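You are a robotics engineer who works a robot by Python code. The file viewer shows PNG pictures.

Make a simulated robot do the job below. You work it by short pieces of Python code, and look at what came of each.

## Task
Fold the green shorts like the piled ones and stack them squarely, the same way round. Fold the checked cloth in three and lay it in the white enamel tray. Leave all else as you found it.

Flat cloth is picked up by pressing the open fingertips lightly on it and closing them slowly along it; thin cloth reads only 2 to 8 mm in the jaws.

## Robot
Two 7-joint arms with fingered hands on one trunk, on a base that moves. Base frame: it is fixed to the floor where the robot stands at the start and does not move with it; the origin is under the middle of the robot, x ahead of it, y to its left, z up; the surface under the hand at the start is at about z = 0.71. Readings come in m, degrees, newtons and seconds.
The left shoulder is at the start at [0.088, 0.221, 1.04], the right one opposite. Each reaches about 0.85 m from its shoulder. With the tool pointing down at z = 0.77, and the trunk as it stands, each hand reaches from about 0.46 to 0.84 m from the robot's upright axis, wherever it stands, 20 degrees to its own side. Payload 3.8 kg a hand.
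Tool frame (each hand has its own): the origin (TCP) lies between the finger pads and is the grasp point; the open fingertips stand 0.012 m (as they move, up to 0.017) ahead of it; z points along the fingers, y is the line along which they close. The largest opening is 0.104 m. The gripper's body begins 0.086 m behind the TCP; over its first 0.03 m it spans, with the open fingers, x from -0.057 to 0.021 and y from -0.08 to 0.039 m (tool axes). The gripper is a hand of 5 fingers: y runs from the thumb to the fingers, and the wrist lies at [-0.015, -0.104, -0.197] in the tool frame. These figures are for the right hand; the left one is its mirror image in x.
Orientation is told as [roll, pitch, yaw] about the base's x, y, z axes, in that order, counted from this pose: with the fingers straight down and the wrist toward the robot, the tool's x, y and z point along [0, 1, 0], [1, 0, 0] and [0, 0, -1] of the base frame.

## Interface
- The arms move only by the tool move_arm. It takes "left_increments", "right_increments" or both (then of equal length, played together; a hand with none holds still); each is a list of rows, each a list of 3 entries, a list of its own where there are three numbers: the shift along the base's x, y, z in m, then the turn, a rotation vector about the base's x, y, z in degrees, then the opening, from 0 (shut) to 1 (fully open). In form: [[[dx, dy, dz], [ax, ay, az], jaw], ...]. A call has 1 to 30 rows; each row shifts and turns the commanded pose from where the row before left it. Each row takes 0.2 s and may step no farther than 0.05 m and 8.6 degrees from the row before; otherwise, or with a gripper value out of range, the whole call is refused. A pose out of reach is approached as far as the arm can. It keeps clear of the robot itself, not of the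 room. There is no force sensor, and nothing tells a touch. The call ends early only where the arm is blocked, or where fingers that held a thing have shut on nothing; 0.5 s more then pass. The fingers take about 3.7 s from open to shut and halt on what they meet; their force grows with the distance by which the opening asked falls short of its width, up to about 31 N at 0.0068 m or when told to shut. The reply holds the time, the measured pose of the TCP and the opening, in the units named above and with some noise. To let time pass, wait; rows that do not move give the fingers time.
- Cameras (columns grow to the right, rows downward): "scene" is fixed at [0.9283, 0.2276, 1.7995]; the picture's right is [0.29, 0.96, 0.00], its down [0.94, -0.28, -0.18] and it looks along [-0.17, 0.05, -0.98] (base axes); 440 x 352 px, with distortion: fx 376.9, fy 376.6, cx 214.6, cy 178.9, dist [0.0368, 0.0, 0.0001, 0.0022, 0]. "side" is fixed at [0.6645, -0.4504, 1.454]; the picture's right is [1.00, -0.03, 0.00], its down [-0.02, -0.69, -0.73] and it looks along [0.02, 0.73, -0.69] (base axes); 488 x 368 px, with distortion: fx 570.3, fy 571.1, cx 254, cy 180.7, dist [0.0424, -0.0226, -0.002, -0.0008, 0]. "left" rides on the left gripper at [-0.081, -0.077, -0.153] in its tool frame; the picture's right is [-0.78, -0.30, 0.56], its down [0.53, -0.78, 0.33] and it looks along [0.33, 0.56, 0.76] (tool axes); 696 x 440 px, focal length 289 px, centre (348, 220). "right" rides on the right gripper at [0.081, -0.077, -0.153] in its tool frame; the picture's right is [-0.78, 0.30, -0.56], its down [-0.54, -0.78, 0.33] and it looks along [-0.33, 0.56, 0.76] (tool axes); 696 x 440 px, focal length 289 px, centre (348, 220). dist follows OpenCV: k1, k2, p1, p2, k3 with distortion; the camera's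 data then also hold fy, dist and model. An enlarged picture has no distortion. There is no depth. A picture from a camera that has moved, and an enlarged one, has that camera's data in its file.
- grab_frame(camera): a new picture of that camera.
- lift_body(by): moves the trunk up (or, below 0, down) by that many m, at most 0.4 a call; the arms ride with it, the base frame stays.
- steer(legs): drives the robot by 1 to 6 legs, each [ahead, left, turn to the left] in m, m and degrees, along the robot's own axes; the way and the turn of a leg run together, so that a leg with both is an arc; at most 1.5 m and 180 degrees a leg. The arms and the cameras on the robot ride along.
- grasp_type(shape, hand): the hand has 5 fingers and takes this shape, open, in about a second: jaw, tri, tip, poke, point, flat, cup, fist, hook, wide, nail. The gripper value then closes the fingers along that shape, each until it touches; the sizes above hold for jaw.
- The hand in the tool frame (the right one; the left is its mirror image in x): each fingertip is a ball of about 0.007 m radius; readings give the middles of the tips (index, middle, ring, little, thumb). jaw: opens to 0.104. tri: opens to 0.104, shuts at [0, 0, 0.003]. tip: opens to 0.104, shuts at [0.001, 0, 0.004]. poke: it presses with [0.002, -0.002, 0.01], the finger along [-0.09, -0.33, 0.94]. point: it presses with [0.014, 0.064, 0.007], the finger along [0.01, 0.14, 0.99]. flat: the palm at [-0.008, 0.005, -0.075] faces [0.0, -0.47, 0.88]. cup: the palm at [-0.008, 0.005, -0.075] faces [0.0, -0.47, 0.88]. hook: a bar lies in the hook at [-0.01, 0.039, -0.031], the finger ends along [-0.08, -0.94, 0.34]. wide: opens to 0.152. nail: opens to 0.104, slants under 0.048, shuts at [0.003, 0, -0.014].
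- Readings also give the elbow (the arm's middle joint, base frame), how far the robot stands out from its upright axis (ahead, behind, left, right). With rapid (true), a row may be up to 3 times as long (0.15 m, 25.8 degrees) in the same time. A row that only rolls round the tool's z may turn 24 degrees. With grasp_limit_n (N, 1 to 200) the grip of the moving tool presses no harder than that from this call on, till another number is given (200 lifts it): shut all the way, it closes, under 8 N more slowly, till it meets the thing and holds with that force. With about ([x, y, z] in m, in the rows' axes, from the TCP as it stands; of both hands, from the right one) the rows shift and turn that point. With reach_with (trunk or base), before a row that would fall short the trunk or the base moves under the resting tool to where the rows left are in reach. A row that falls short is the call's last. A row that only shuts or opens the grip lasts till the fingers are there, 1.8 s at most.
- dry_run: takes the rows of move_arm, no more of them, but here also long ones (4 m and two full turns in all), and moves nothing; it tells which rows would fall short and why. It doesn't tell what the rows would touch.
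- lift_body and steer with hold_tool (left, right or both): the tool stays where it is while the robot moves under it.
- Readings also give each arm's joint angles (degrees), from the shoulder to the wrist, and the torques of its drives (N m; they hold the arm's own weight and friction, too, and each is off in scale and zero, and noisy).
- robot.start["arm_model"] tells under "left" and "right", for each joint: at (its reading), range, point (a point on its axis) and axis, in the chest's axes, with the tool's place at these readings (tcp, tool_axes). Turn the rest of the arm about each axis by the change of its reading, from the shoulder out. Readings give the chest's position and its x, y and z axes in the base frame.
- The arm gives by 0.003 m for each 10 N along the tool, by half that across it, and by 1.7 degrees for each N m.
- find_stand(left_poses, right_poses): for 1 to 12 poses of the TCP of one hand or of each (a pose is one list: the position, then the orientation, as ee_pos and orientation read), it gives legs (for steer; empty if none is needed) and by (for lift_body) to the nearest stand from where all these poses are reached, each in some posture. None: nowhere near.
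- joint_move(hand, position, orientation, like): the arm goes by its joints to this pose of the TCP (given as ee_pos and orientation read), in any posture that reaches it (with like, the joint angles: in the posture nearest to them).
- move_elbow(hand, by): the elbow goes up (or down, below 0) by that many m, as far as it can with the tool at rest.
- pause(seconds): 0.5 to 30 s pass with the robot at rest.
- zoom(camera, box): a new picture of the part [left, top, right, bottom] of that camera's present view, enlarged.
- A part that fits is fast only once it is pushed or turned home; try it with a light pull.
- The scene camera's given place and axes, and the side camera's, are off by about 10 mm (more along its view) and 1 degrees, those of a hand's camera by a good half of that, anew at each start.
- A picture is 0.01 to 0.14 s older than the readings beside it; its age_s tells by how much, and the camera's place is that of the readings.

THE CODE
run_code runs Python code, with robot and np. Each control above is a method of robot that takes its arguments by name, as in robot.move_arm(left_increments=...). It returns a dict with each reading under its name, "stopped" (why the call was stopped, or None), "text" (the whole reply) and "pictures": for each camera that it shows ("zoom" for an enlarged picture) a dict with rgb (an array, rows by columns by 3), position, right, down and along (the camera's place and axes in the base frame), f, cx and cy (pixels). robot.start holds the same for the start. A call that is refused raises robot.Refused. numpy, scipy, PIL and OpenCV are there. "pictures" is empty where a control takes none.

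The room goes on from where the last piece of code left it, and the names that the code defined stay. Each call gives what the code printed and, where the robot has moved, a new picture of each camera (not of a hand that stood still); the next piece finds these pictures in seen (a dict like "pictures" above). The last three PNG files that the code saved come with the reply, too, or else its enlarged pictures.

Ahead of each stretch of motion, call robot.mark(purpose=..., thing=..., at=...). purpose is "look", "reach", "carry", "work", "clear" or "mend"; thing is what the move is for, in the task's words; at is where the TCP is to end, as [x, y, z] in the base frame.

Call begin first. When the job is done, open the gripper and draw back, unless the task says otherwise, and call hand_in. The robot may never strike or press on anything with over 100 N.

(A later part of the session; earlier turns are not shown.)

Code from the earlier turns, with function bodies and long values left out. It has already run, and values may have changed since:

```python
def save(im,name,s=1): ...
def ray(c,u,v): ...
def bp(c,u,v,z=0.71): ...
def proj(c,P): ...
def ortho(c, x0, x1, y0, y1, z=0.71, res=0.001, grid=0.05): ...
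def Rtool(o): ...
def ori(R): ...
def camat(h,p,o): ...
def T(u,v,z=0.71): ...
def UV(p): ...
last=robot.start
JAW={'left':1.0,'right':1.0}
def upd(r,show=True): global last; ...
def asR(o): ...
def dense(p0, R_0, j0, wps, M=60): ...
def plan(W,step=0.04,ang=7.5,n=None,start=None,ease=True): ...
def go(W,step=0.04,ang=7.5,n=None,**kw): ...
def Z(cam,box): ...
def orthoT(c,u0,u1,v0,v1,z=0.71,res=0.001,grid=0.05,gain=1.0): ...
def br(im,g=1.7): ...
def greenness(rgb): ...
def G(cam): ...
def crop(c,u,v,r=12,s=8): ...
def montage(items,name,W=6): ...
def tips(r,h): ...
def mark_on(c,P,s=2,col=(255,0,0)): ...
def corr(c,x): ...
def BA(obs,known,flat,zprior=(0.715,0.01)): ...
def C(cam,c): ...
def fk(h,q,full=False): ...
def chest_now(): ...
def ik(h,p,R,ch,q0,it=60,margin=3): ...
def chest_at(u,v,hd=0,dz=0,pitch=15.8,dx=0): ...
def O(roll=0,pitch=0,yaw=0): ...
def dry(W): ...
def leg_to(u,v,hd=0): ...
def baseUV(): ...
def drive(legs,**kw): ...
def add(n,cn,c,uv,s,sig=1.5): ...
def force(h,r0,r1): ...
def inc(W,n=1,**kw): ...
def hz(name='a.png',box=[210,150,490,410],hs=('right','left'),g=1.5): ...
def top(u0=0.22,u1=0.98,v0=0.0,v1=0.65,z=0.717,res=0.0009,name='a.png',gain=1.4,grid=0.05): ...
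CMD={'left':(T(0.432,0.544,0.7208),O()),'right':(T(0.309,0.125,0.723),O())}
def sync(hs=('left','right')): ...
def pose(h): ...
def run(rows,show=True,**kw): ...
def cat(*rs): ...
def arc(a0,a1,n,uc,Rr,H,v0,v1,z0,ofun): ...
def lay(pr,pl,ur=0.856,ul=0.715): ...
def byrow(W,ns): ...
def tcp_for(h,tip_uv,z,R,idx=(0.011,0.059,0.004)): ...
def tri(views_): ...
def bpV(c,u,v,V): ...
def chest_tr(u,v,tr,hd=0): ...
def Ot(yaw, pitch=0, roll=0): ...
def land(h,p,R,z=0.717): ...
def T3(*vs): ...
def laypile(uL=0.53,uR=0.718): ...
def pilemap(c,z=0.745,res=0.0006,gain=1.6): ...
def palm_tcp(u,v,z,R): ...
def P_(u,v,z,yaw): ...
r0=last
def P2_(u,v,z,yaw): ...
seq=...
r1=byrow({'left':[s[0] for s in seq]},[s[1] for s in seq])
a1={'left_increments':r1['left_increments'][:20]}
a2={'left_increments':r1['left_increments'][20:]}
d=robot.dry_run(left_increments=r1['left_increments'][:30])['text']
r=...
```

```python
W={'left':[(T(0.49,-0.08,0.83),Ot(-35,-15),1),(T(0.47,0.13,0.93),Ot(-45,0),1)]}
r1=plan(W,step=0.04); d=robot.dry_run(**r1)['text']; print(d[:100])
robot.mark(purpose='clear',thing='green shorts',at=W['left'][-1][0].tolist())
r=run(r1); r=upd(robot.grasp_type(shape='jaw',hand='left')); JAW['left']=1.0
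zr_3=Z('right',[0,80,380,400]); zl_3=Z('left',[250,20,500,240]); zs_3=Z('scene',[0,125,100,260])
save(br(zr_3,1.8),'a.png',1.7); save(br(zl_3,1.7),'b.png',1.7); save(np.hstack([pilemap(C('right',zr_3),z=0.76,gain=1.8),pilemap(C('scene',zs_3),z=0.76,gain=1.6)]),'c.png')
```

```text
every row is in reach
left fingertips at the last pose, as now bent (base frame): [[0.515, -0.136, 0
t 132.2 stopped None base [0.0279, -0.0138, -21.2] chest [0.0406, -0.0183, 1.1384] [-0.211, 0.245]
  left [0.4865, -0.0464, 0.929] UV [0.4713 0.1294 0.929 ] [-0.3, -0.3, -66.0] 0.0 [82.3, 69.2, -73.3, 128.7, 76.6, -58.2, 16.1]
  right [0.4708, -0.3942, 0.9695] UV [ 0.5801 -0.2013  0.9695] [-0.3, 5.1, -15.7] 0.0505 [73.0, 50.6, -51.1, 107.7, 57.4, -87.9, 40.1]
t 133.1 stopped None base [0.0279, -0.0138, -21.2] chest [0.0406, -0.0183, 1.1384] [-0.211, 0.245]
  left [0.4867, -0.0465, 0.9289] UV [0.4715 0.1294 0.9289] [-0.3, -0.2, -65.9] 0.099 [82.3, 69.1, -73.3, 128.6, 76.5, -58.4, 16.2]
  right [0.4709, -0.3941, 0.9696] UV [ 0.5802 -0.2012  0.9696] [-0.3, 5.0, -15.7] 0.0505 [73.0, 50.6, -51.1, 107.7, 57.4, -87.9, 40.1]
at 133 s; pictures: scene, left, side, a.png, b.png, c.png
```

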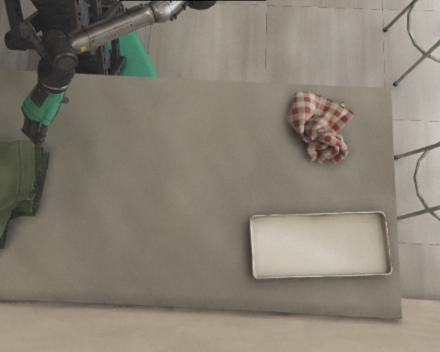

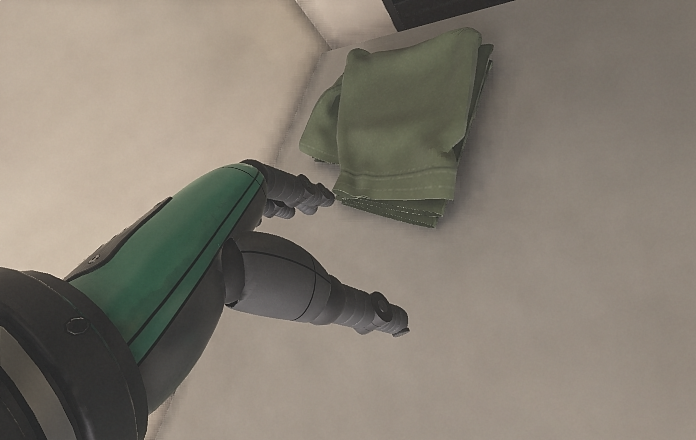

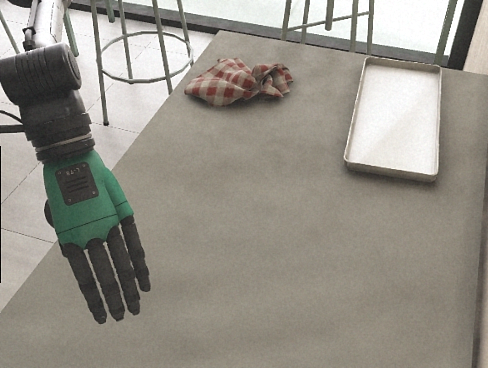

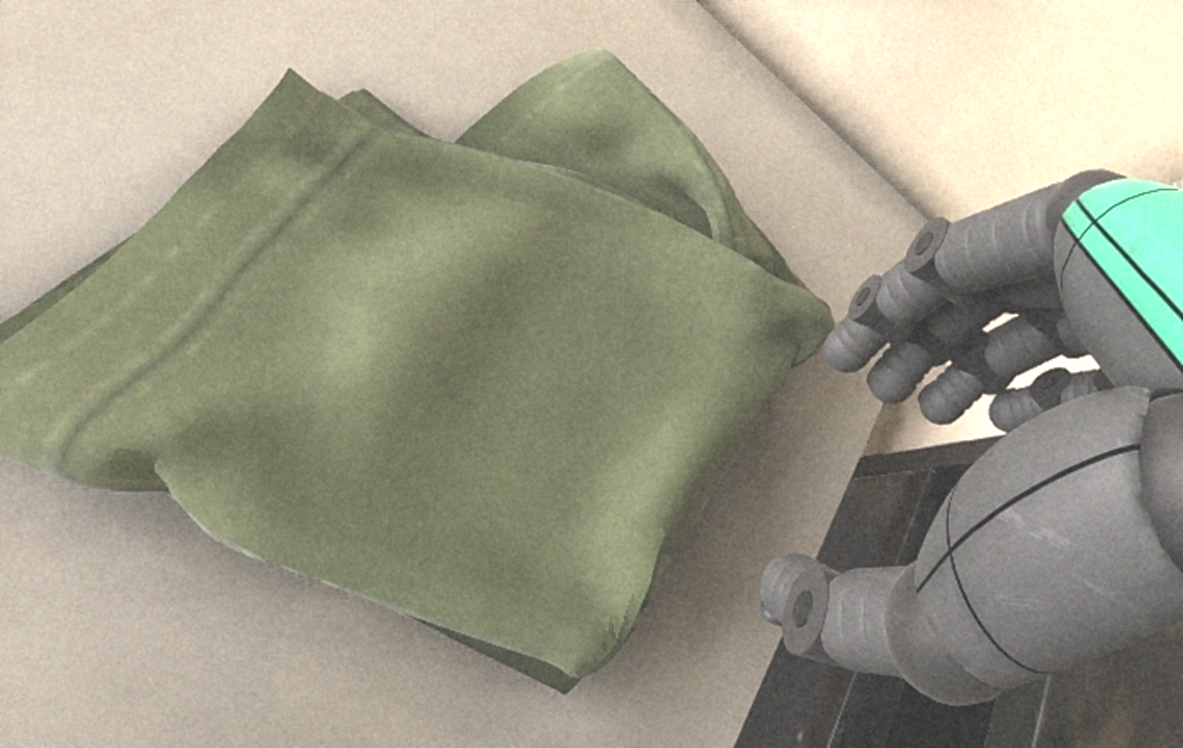

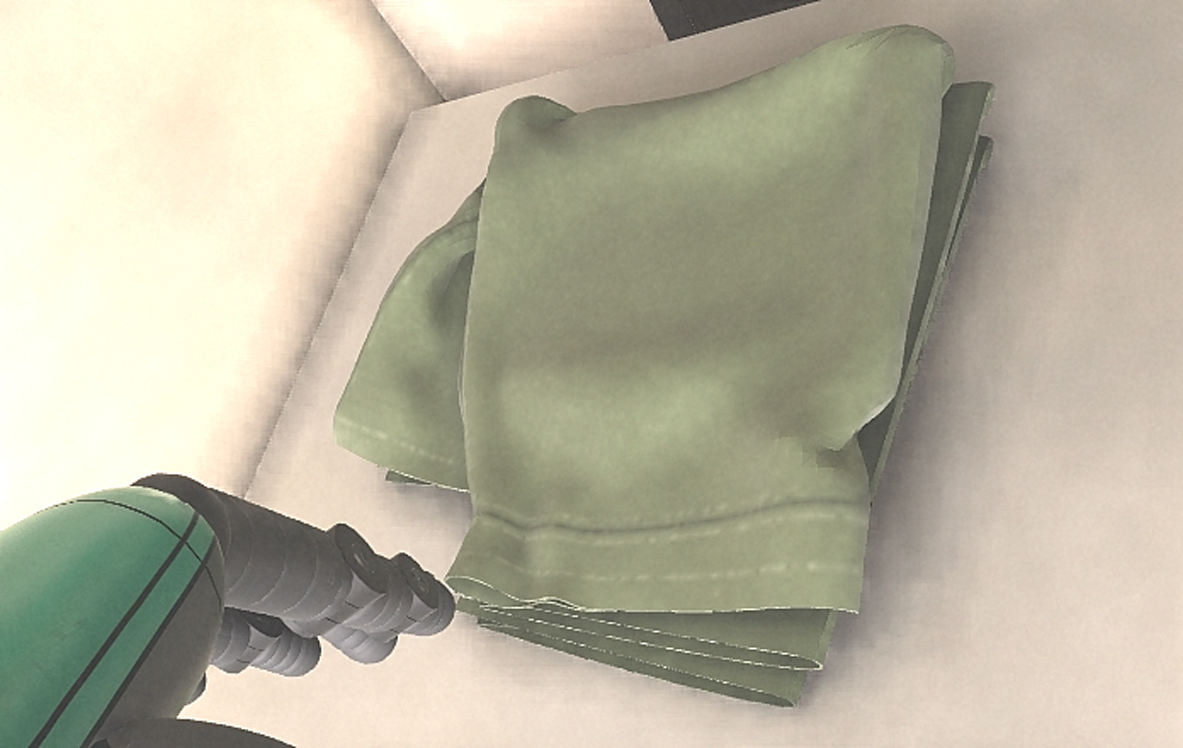

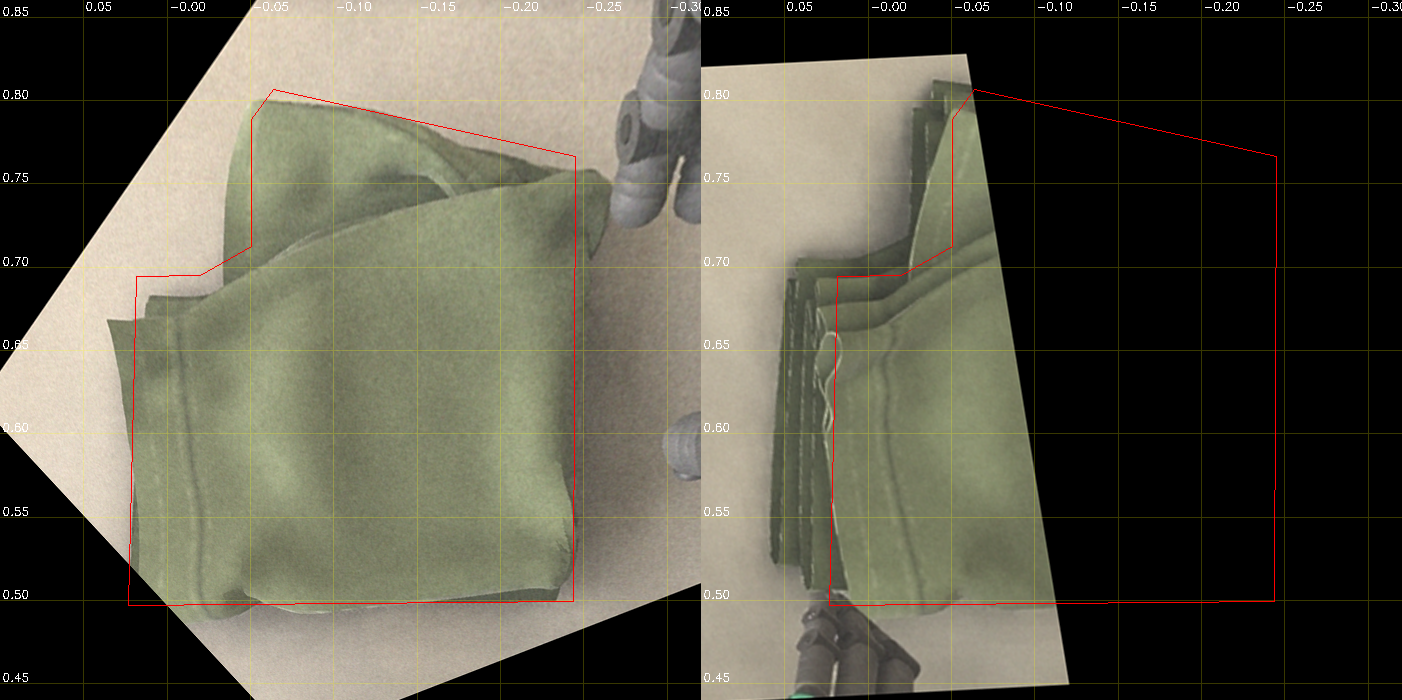

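```python
k1=Z('scene',[280,85,365,170]); k2=Z('side',[178,45,300,115]); k3=Z('scene',[240,195,405,295])
save(br(k1,1.4),'a.png',2.6); save(br(k2,1.1),'b.png',2.4); save(orthoT(C('scene',k3),0.6,0.9,0.58,1.08,z=0.738,res=0.0005,gain=1.1),'c.png')
```

```text
at 133 s; pictures: a.png, b.png, c.png
```

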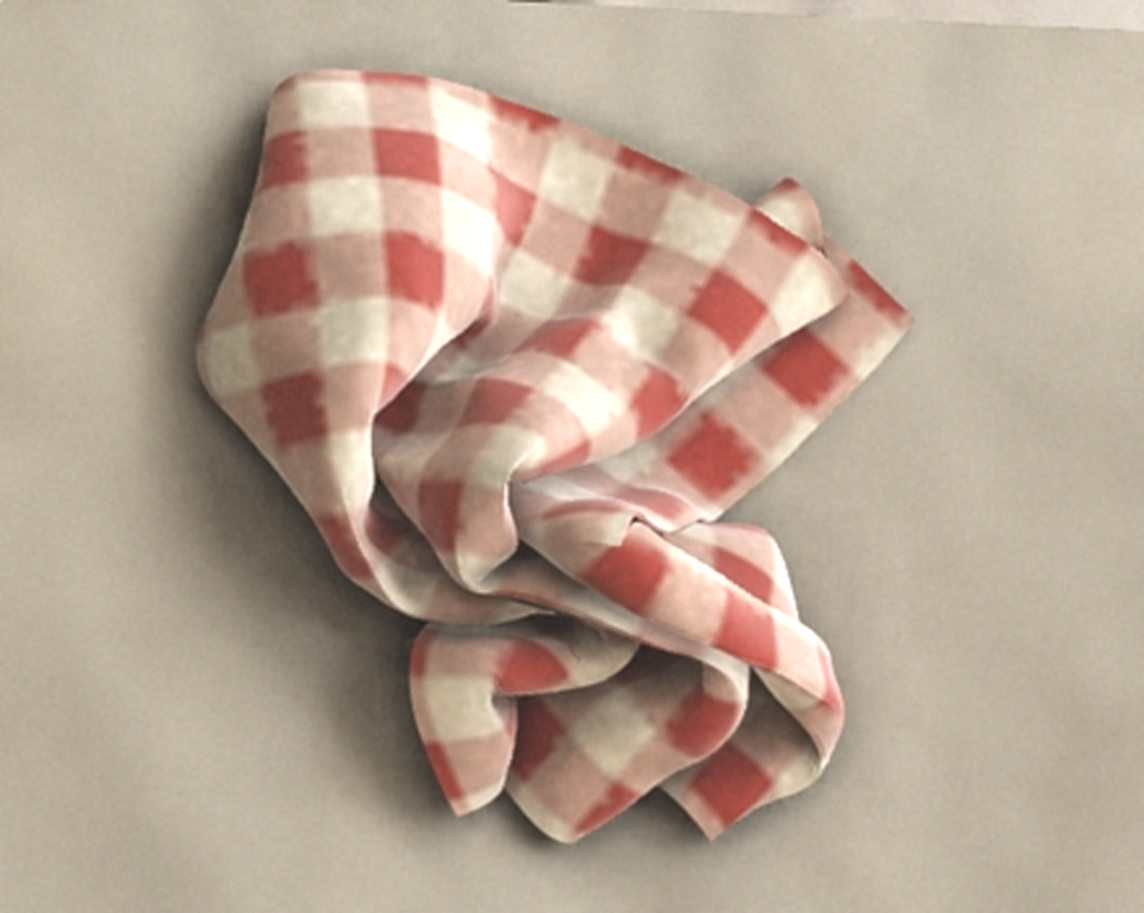

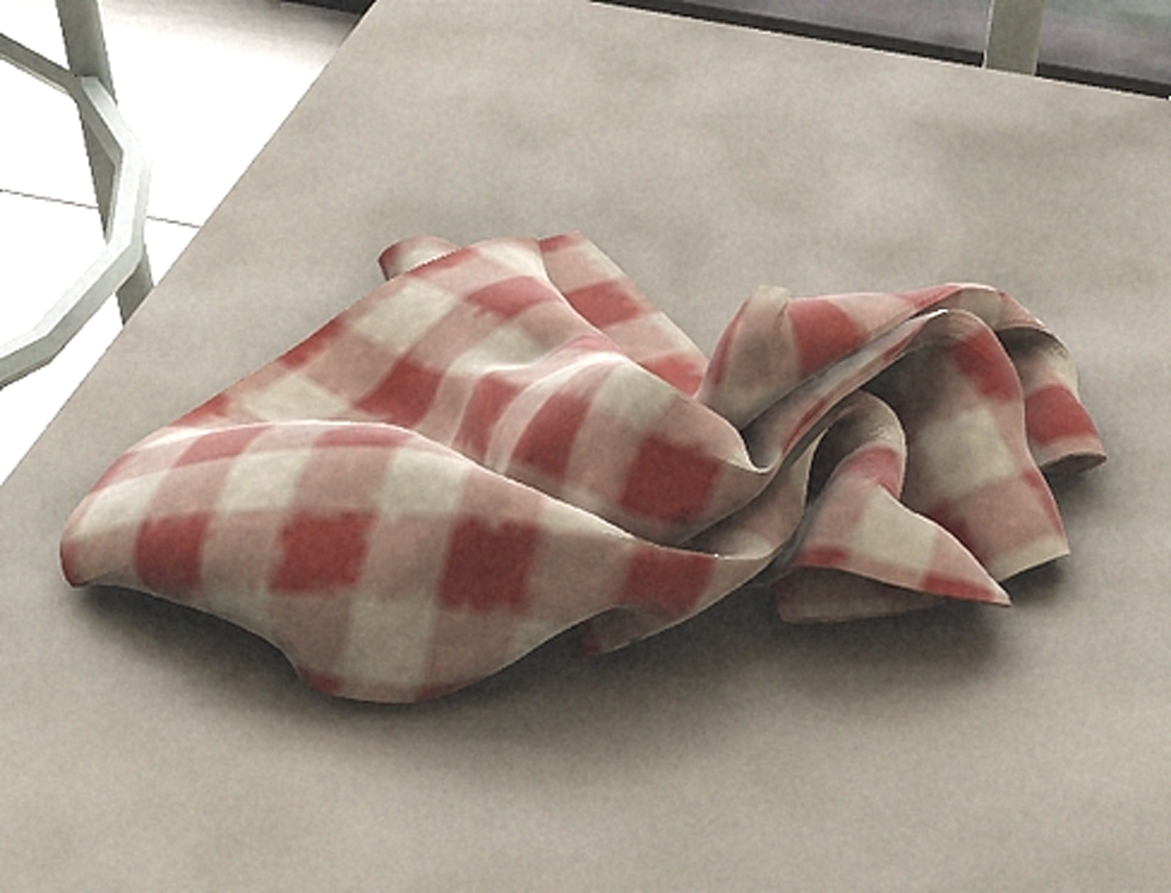

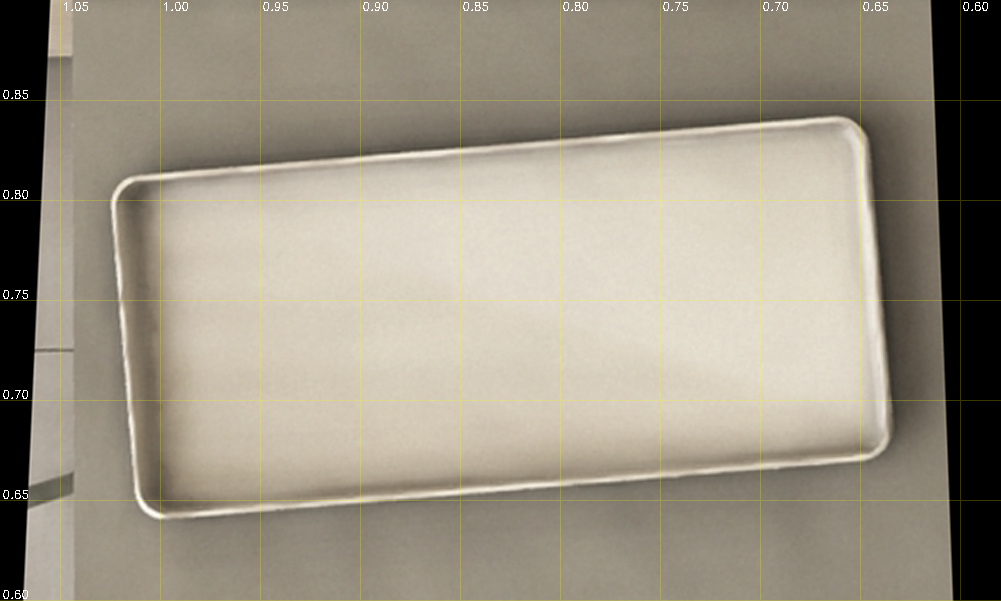

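```python
K1=C('scene',k1);K2=C('side',k2)
for n,a_,b_ in[('A',(912,320),(578,232)),('B',(460,814),(1010,604)),('C',(713,838),(1105,459)),('mid',(570,841),(1068,553)),('B2',(418,650),(800,565)),('Ctop',(838,710),(985,290)),('arch',(735,680),(945,313)),('A2',(790,180),(382,255))]:
    print(n,T3((K1,a_,2.6),(K2,b_,2.4)))
print('D',UV(bp(K2,590/2.4,652/2.4,0.713)))
k4=Z('side',[330,45,455,190]); save(br(k4,0.9),'b.png',2); save(br(k3,1.1),'c.png',2)
save(orthoT(K1,0.27,0.55,0.72,1.0,z=0.725,res=0.0003,grid=0.02,gain=1.3),'a.png')
```

```text
A (array([0.3458, 0.9434, 0.7108]), [array([-0. , -0.2]), array([0.1, 0.1])])
B (array([0.4989, 0.8128, 0.7201]), [array([ 0. , -0.6]), array([0.6, 0.2])])
C (array([0.5008, 0.884 , 0.7145]), [array([-0. , -0.5]), array([0.4, 0.2])])
mid (array([0.5034, 0.8447, 0.7142]), [array([-0. , -0.6]), array([0.6, 0.3])])
B2 (array([0.4543, 0.7988, 0.7294]), [array([-0.1, -2.1]), array([2.5, 0.9])])
Ctop (array([0.4652, 0.9114, 0.736 ]), [array([-0.3, -5.2]), array([6., 2.])])
arch (array([0.4635, 0.8793, 0.749 ]), [array([-0.2, -3.2]), array([3.7, 1.3])])
A2 (array([0.308 , 0.907 , 0.7177]), [array([-0. , -0.6]), array([0.6, 0.3])])
D [0.4114 0.7735 0.713 ]
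at 133 s; pictures: b.png, c.png, a.png
```

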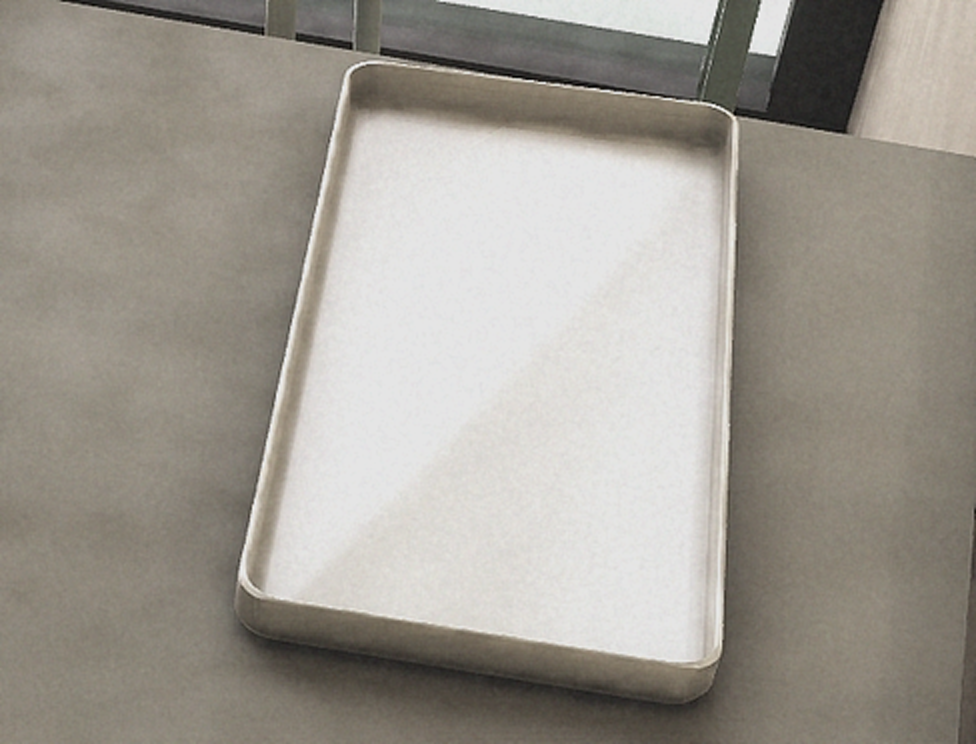

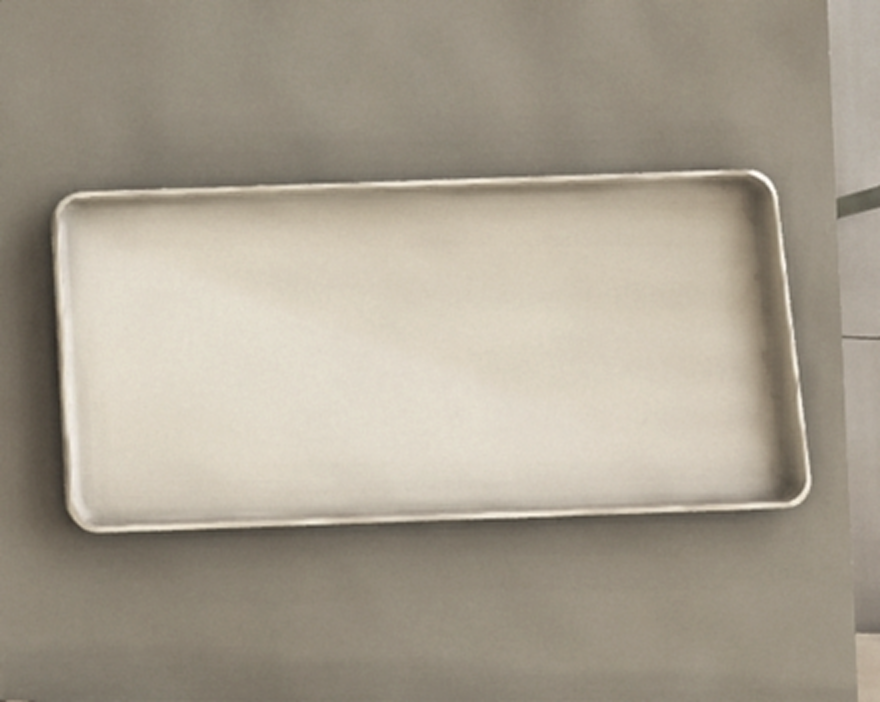

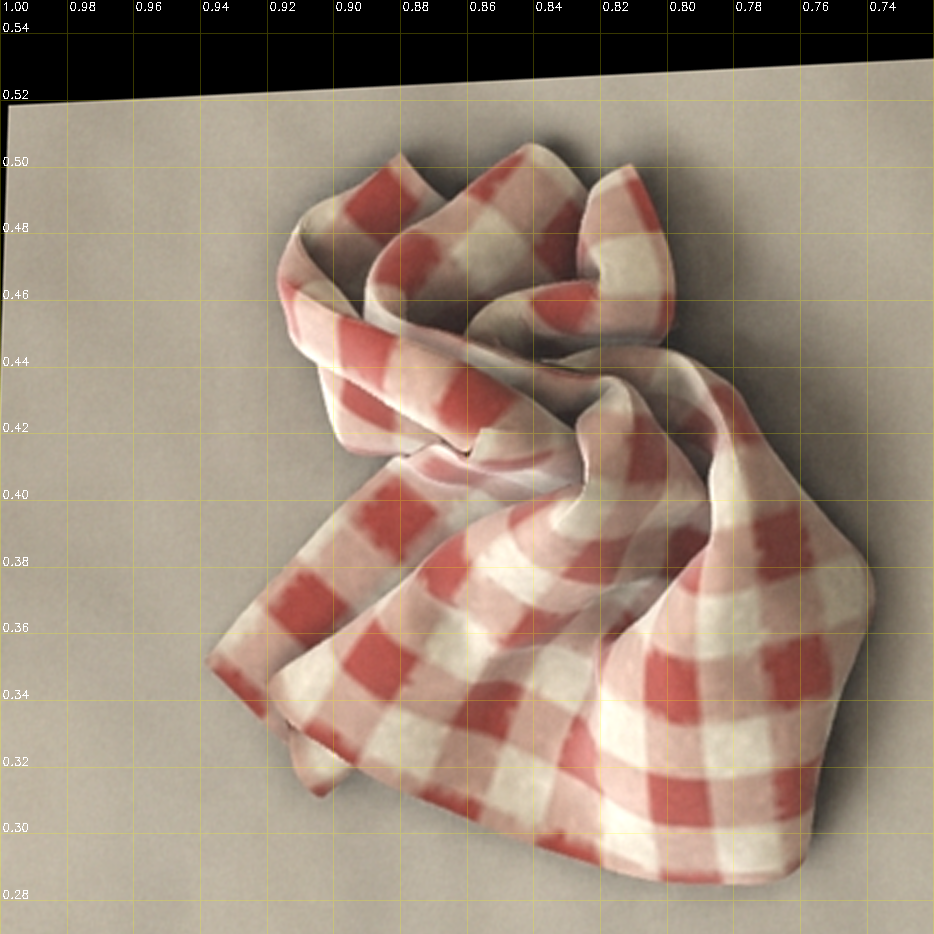

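```python
robot.mark(purpose='reach',thing='checked cloth',at=T(0.367,0.915,0.72).tolist())
r=drive([leg_to(-0.04,0.74)]); sync()
```

```text
t 138.1 stopped None base [0.2205, 0.709, -20.9] chest [0.237, 0.7016, 1.1382] [-0.211, 0.245]
  left [0.6827, 0.6758, 0.929] UV [0.3982 0.8742 0.929 ] [-0.3, -0.2, -65.6] 0.098 [82.4, 69.1, -73.3, 128.7, 76.6, -58.4, 16.3]
  right [0.669, 0.3277, 0.9695] UV [0.509  0.5439 0.9695] [-0.3, 5.0, -15.4] 0.0505 [73.0, 50.6, -51.1, 107.7, 57.4, -87.9, 40.1]
baseUV [-0.0456  0.7411 -0.1   ]
at 138 s; pictures: scene, right, left, side
```

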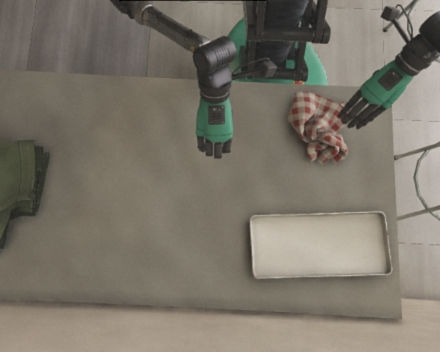

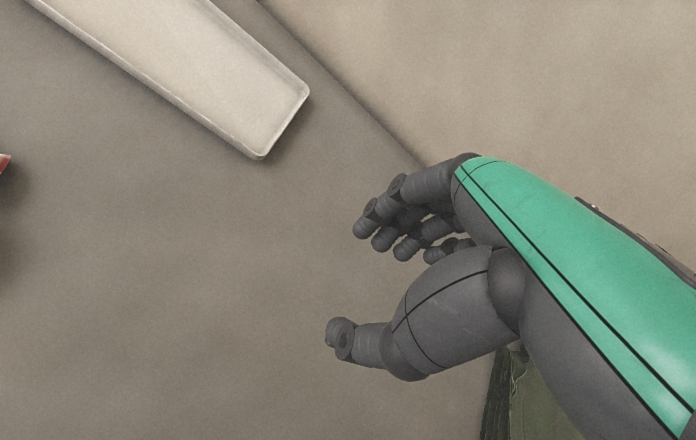

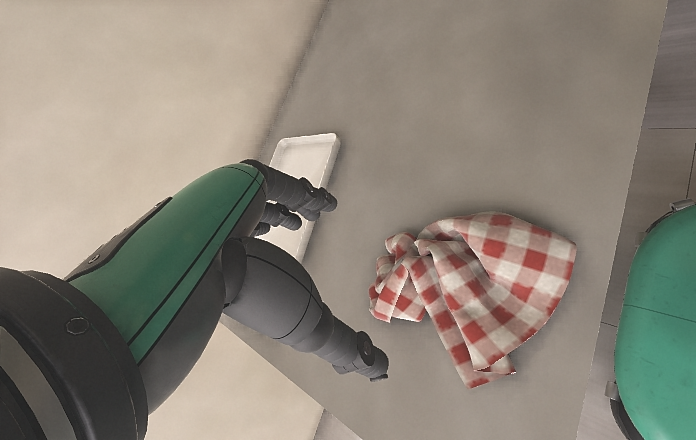

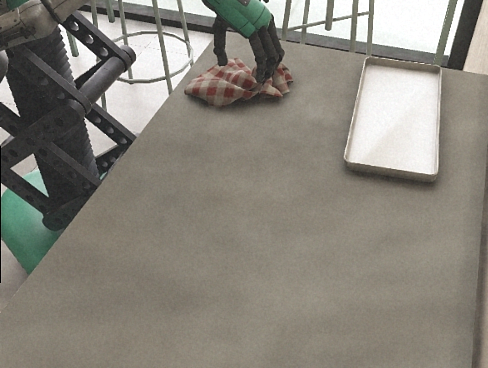

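```python
k5=Z('left',[350,200,590,400]); save(k5,'a.png',2.2)
K5=C('left',k5); c0=C('left',seen['left'])
print('A',UV(bp(c0,469,389,0.712)),'A2',UV(bp(c0,516,373,0.717)))
print(proj(K5,[T(0.5008,0.884,0.7145),T(0.3458,0.9434,0.711),T(0.499,0.813,0.72)])*2.2)
```

```text
A [0.3471 0.9439 0.712 ] A2 [0.3098 0.9075 0.717 ]
[[287.7526 429.8379]
 [768.2934 916.4121]
 [363.0825 202.7598]]
at 140 s; pictures: a.png
```

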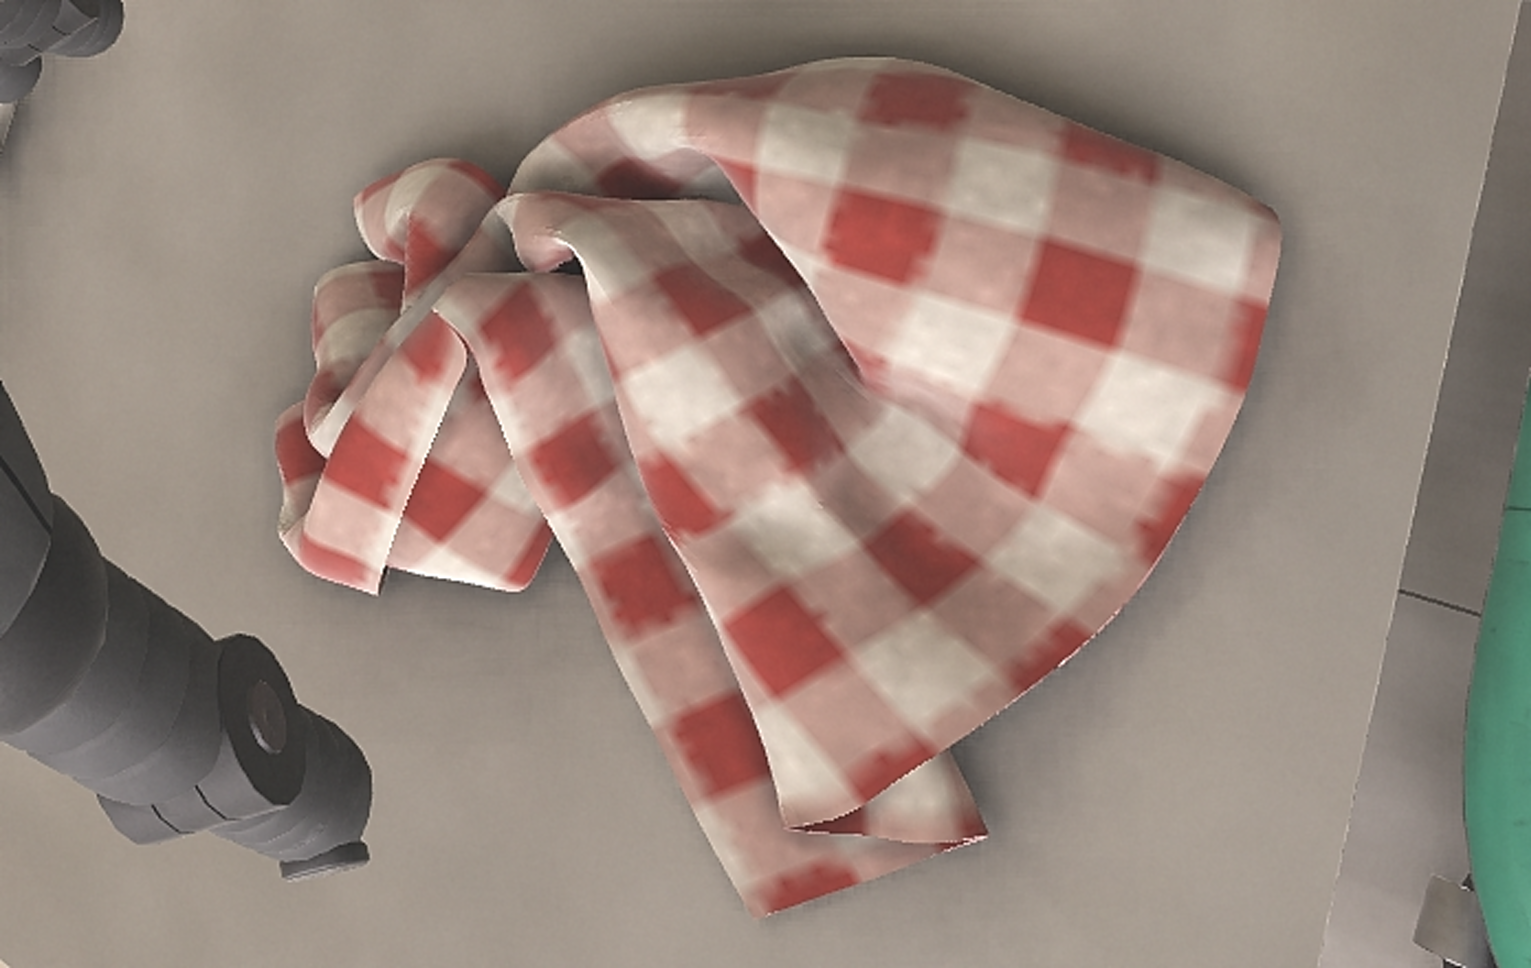

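```python
k6=Z('left',[362,270,432,330]); k7=Z('scene',[318,128,356,168]); k8=Z('side',[245,52,300,102])
save(br(k6,1.15),'a.png',1.8); save(br(k7,1.4),'b.png',2.4); save(br(k8,1.3),'c.png',2.2)
```

```text
at 143 s; pictures: a.png, b.png, c.png
```

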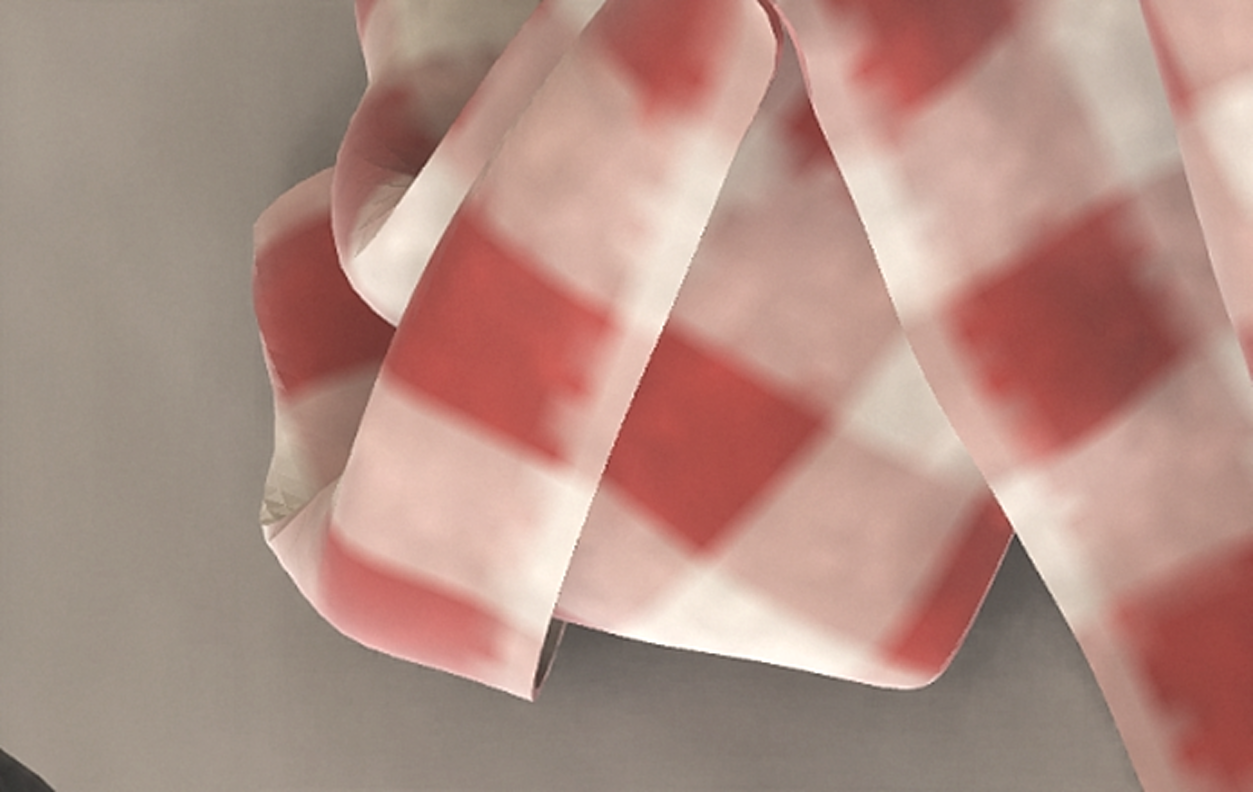

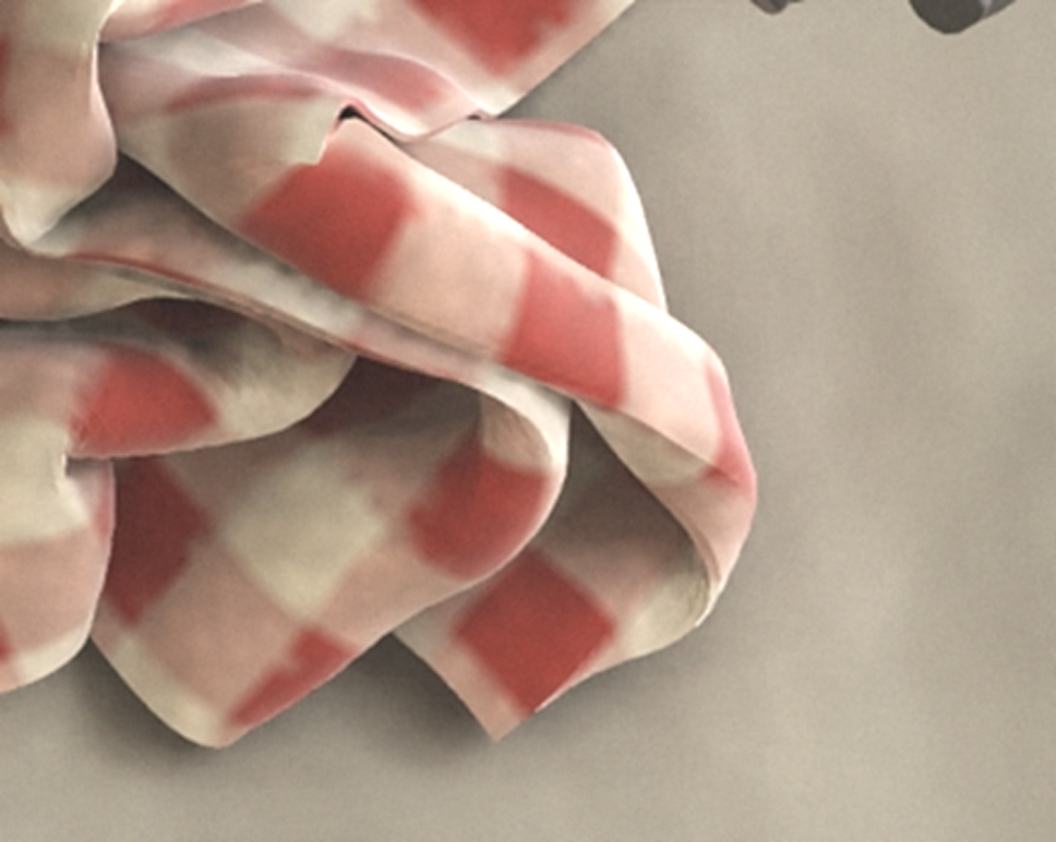

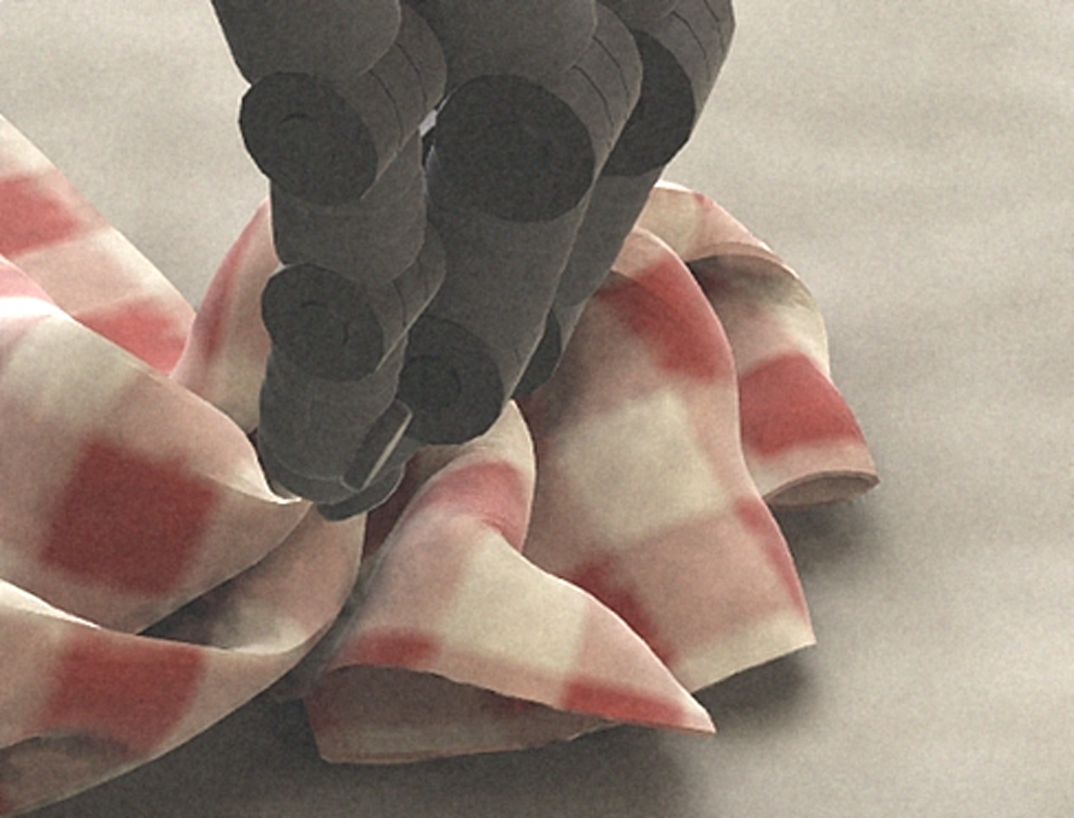

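```python
A=UV(bp(K5,760/2.2,915/2.2,0.712)); A1=UV(bp(K5,625/2.2,660/2.2,0.712)); print(A,A1)
e=(A1-A)[:2]; e/=np.linalg.norm(e); yawA=np.degrees(np.arctan2(e[1],e[0])); nin=np.array([e[1],-e[0]]); print(e,yawA,nin)
gA=A[:2]+e*(0.005+0.023)+nin*0.007
RA=Ot(yawA,-2)
W={'left':[(T(*(gA+[0.005,-0.005]),0.80),RA,0.35),(T(*gA,0.745),RA,0.31)]}
r1=plan(W,step=0.025); r1['left_increments']=[[a,b,float(j)] for (a,b,_),j in zip(r1['left_increments'],np.clip(1-0.09*np.arange(1,len(r1['left_increments'])+1),0.31,1))]
r1['left_increments']+=[[[0,0,0],[0,0,0],0.31]]
d=robot.dry_run(**r1)['text']; print(d[:100])
robot.mark(purpose='reach',thing='checked cloth',at=T(*gA,0.718).tolist())
r=run(r1); print(r['left_fingertips'],UV(r['left_elbow']))
cL_=C('left',Z('left',[270,190,450,370])); P=tips(last,'left'); P[:,2]=0.712
save(mark_on(cL_,P,1.6),'a.png')
```

```text
[0.3473 0.9438 0.712 ] [0.3907 0.9051 0.712 ]
[ 0.7464 -0.6655] -41.72316408396872 [-0.6655 -0.7464]
every row is in reach
left fingertips at the last pose, as now bent (base frame): [[0.688, 0.677, 0.
t 147.6 stopped None base [0.2205, 0.7088, -20.9] chest [0.2367, 0.7008, 1.1383] [-0.211, 0.245]
  left [0.6671, 0.7304, 0.7462] UV [0.3643 0.9197 0.7462] [0.0, -1.9, -62.6] 0.0307 [58.9, 75.1, -84.0, 124.6, 47.1, -32.1, 22.2]
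  right [0.6689, 0.3273, 0.9696] UV [0.5091 0.5435 0.9696] [-0.3, 5.0, -15.4] 0.0505 [73.0, 50.6, -51.1, 107.7, 57.4, -87.9, 40.1]
[[-0.0061, 0.0241, 0.004], [0.0104, 0.0229, 0.0042], [0.0281, 0.0239, 0.0011], [0.0429, 0.026, -0.0116], [0.0, -0.0237, 0.0028]] [0.0937 1.2348 1.0679]
at 148 s; pictures: scene, left, side, a.png
```

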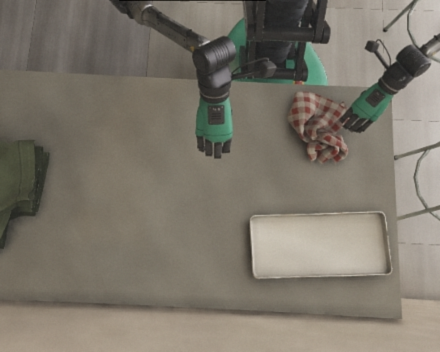

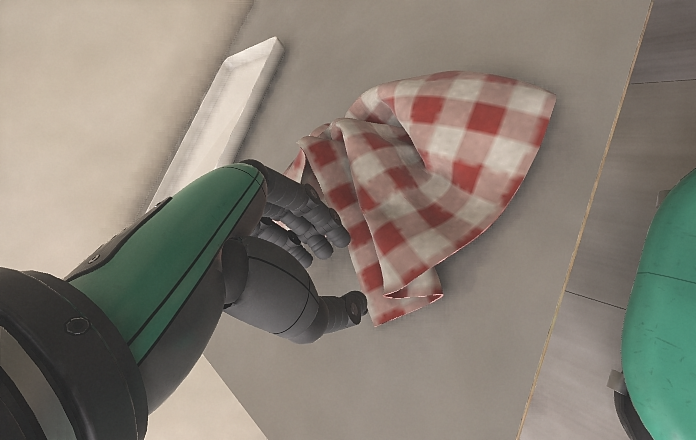

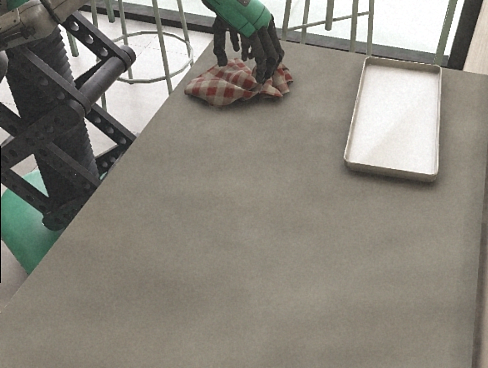

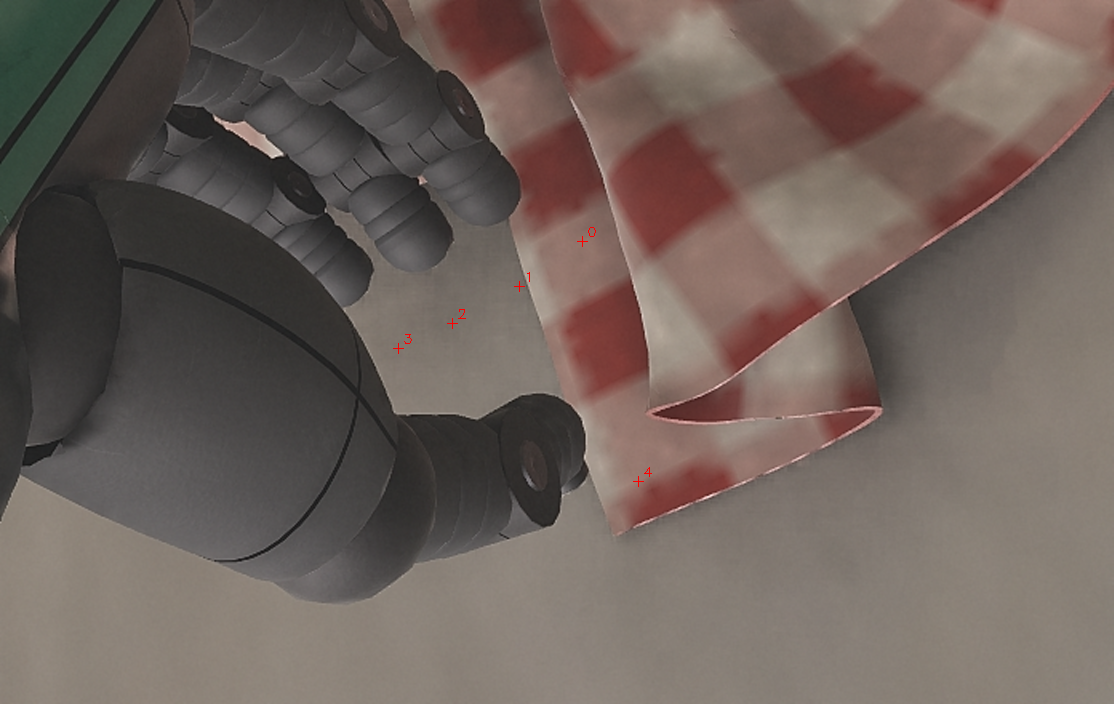

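```python
r0=last; gA2=gA+nin*0.002; RA=Ot(yawA,-2.5,3)
sync(['left'])
r=run(byrow({'left':[(T(*gA2,0.727),RA,0.31),(T(*gA2,0.7165),RA,0.31)]},[2,3])); print(force('left',r0,r),[UV(p) for p in tips(r,'left')])
```

```text
t 149.0 stopped None base [0.2204, 0.7089, -20.9] chest [0.2351, 0.7009, 1.1388] [-0.211, 0.245]
  left [0.6642, 0.7289, 0.7215] UV [0.3621 0.9173 0.7215] [3.1, -2.4, -62.3] 0.0318 [56.7, 72.6, -86.4, 123.1, 33.9, -31.4, 30.8]
  right [0.6678, 0.3272, 0.9699] UV [0.5081 0.543  0.9699] [-0.2, 5.0, -15.4] 0.0505 [72.9, 50.6, -51.2, 107.6, 57.3, -87.7, 40.1]
(array([-0.6232,  1.0394,  9.0497]), array([-2.86,  0.04, -3.24, -1.2 , -0.03, -0.67, -0.04])) [array([0.3764, 0.8968, 0.7182]), array([0.3864, 0.9099, 0.7188]), array([0.3986, 0.9225, 0.7229]), array([0.4091, 0.932 , 0.7365]), array([0.3433, 0.9333, 0.7172])]
at 149 s; pictures: scene, left, side
```

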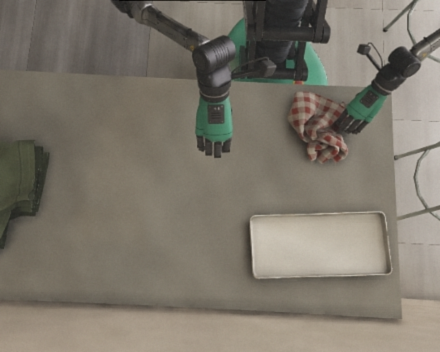

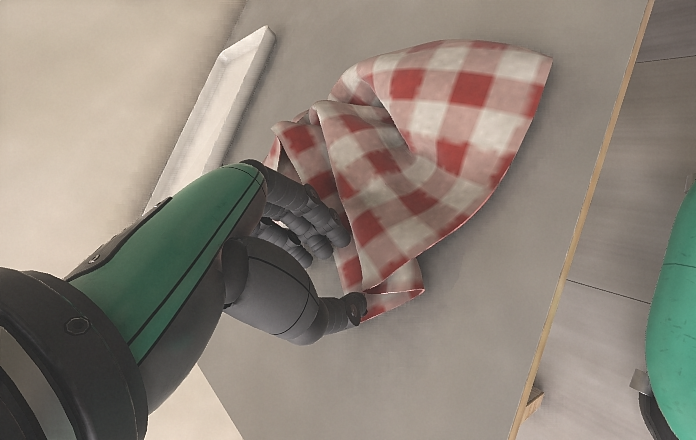

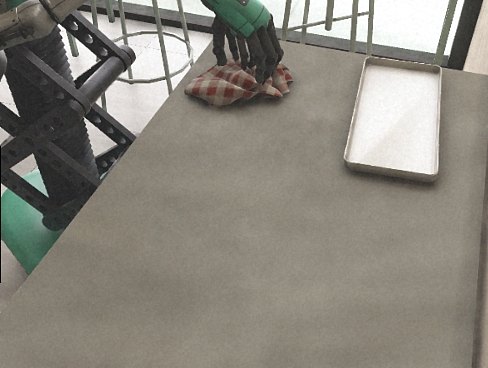

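```python
robot.mark(purpose='work',thing='checked cloth',at=T(*gA2,0.7165).tolist())
p0=CMD['left'][0]; RA=Ot(yawA,-1.2,3)
r=run(byrow({'left':[(p0,RA,0.29),(p0,RA,0.0),(p0,RA,0.0)]},[1,7,1])); print(force('left',r0,r),r['left_fingertips'])
save(br(Z('left',[270,190,450,370]),1.2),'a.png',1.6)
```

```text
t 151.6 stopped None base [0.2205, 0.7088, -20.9] chest [0.2355, 0.701, 1.1387] [-0.211, 0.245]
  left [0.664, 0.7292, 0.7202] UV [0.3618 0.9175 0.7202] [3.1, -1.5, -62.3] 0.0 [57.2, 72.1, -86.6, 122.9, 35.2, -32.6, 29.9]
  right [0.6681, 0.3272, 0.9702] UV [0.5084 0.5431 0.9702] [-0.3, 5.0, -15.4] 0.0505 [72.9, 50.6, -51.2, 107.7, 57.3, -87.8, 40.1]
(array([-0.659 , -1.2328,  6.7722]), array([-2.11,  0.91, -2.91, -1.39, -0.12, -0.92, -0.12])) [[-0.0066, 0.0062, 0.004], [0.0108, 0.0058, 0.0034], [0.0284, 0.0027, -0.0001], [0.0434, 0.0036, -0.0116], [0.0011, 0.0002, 0.0013]]
at 152 s; pictures: scene, left, side, a.png
```

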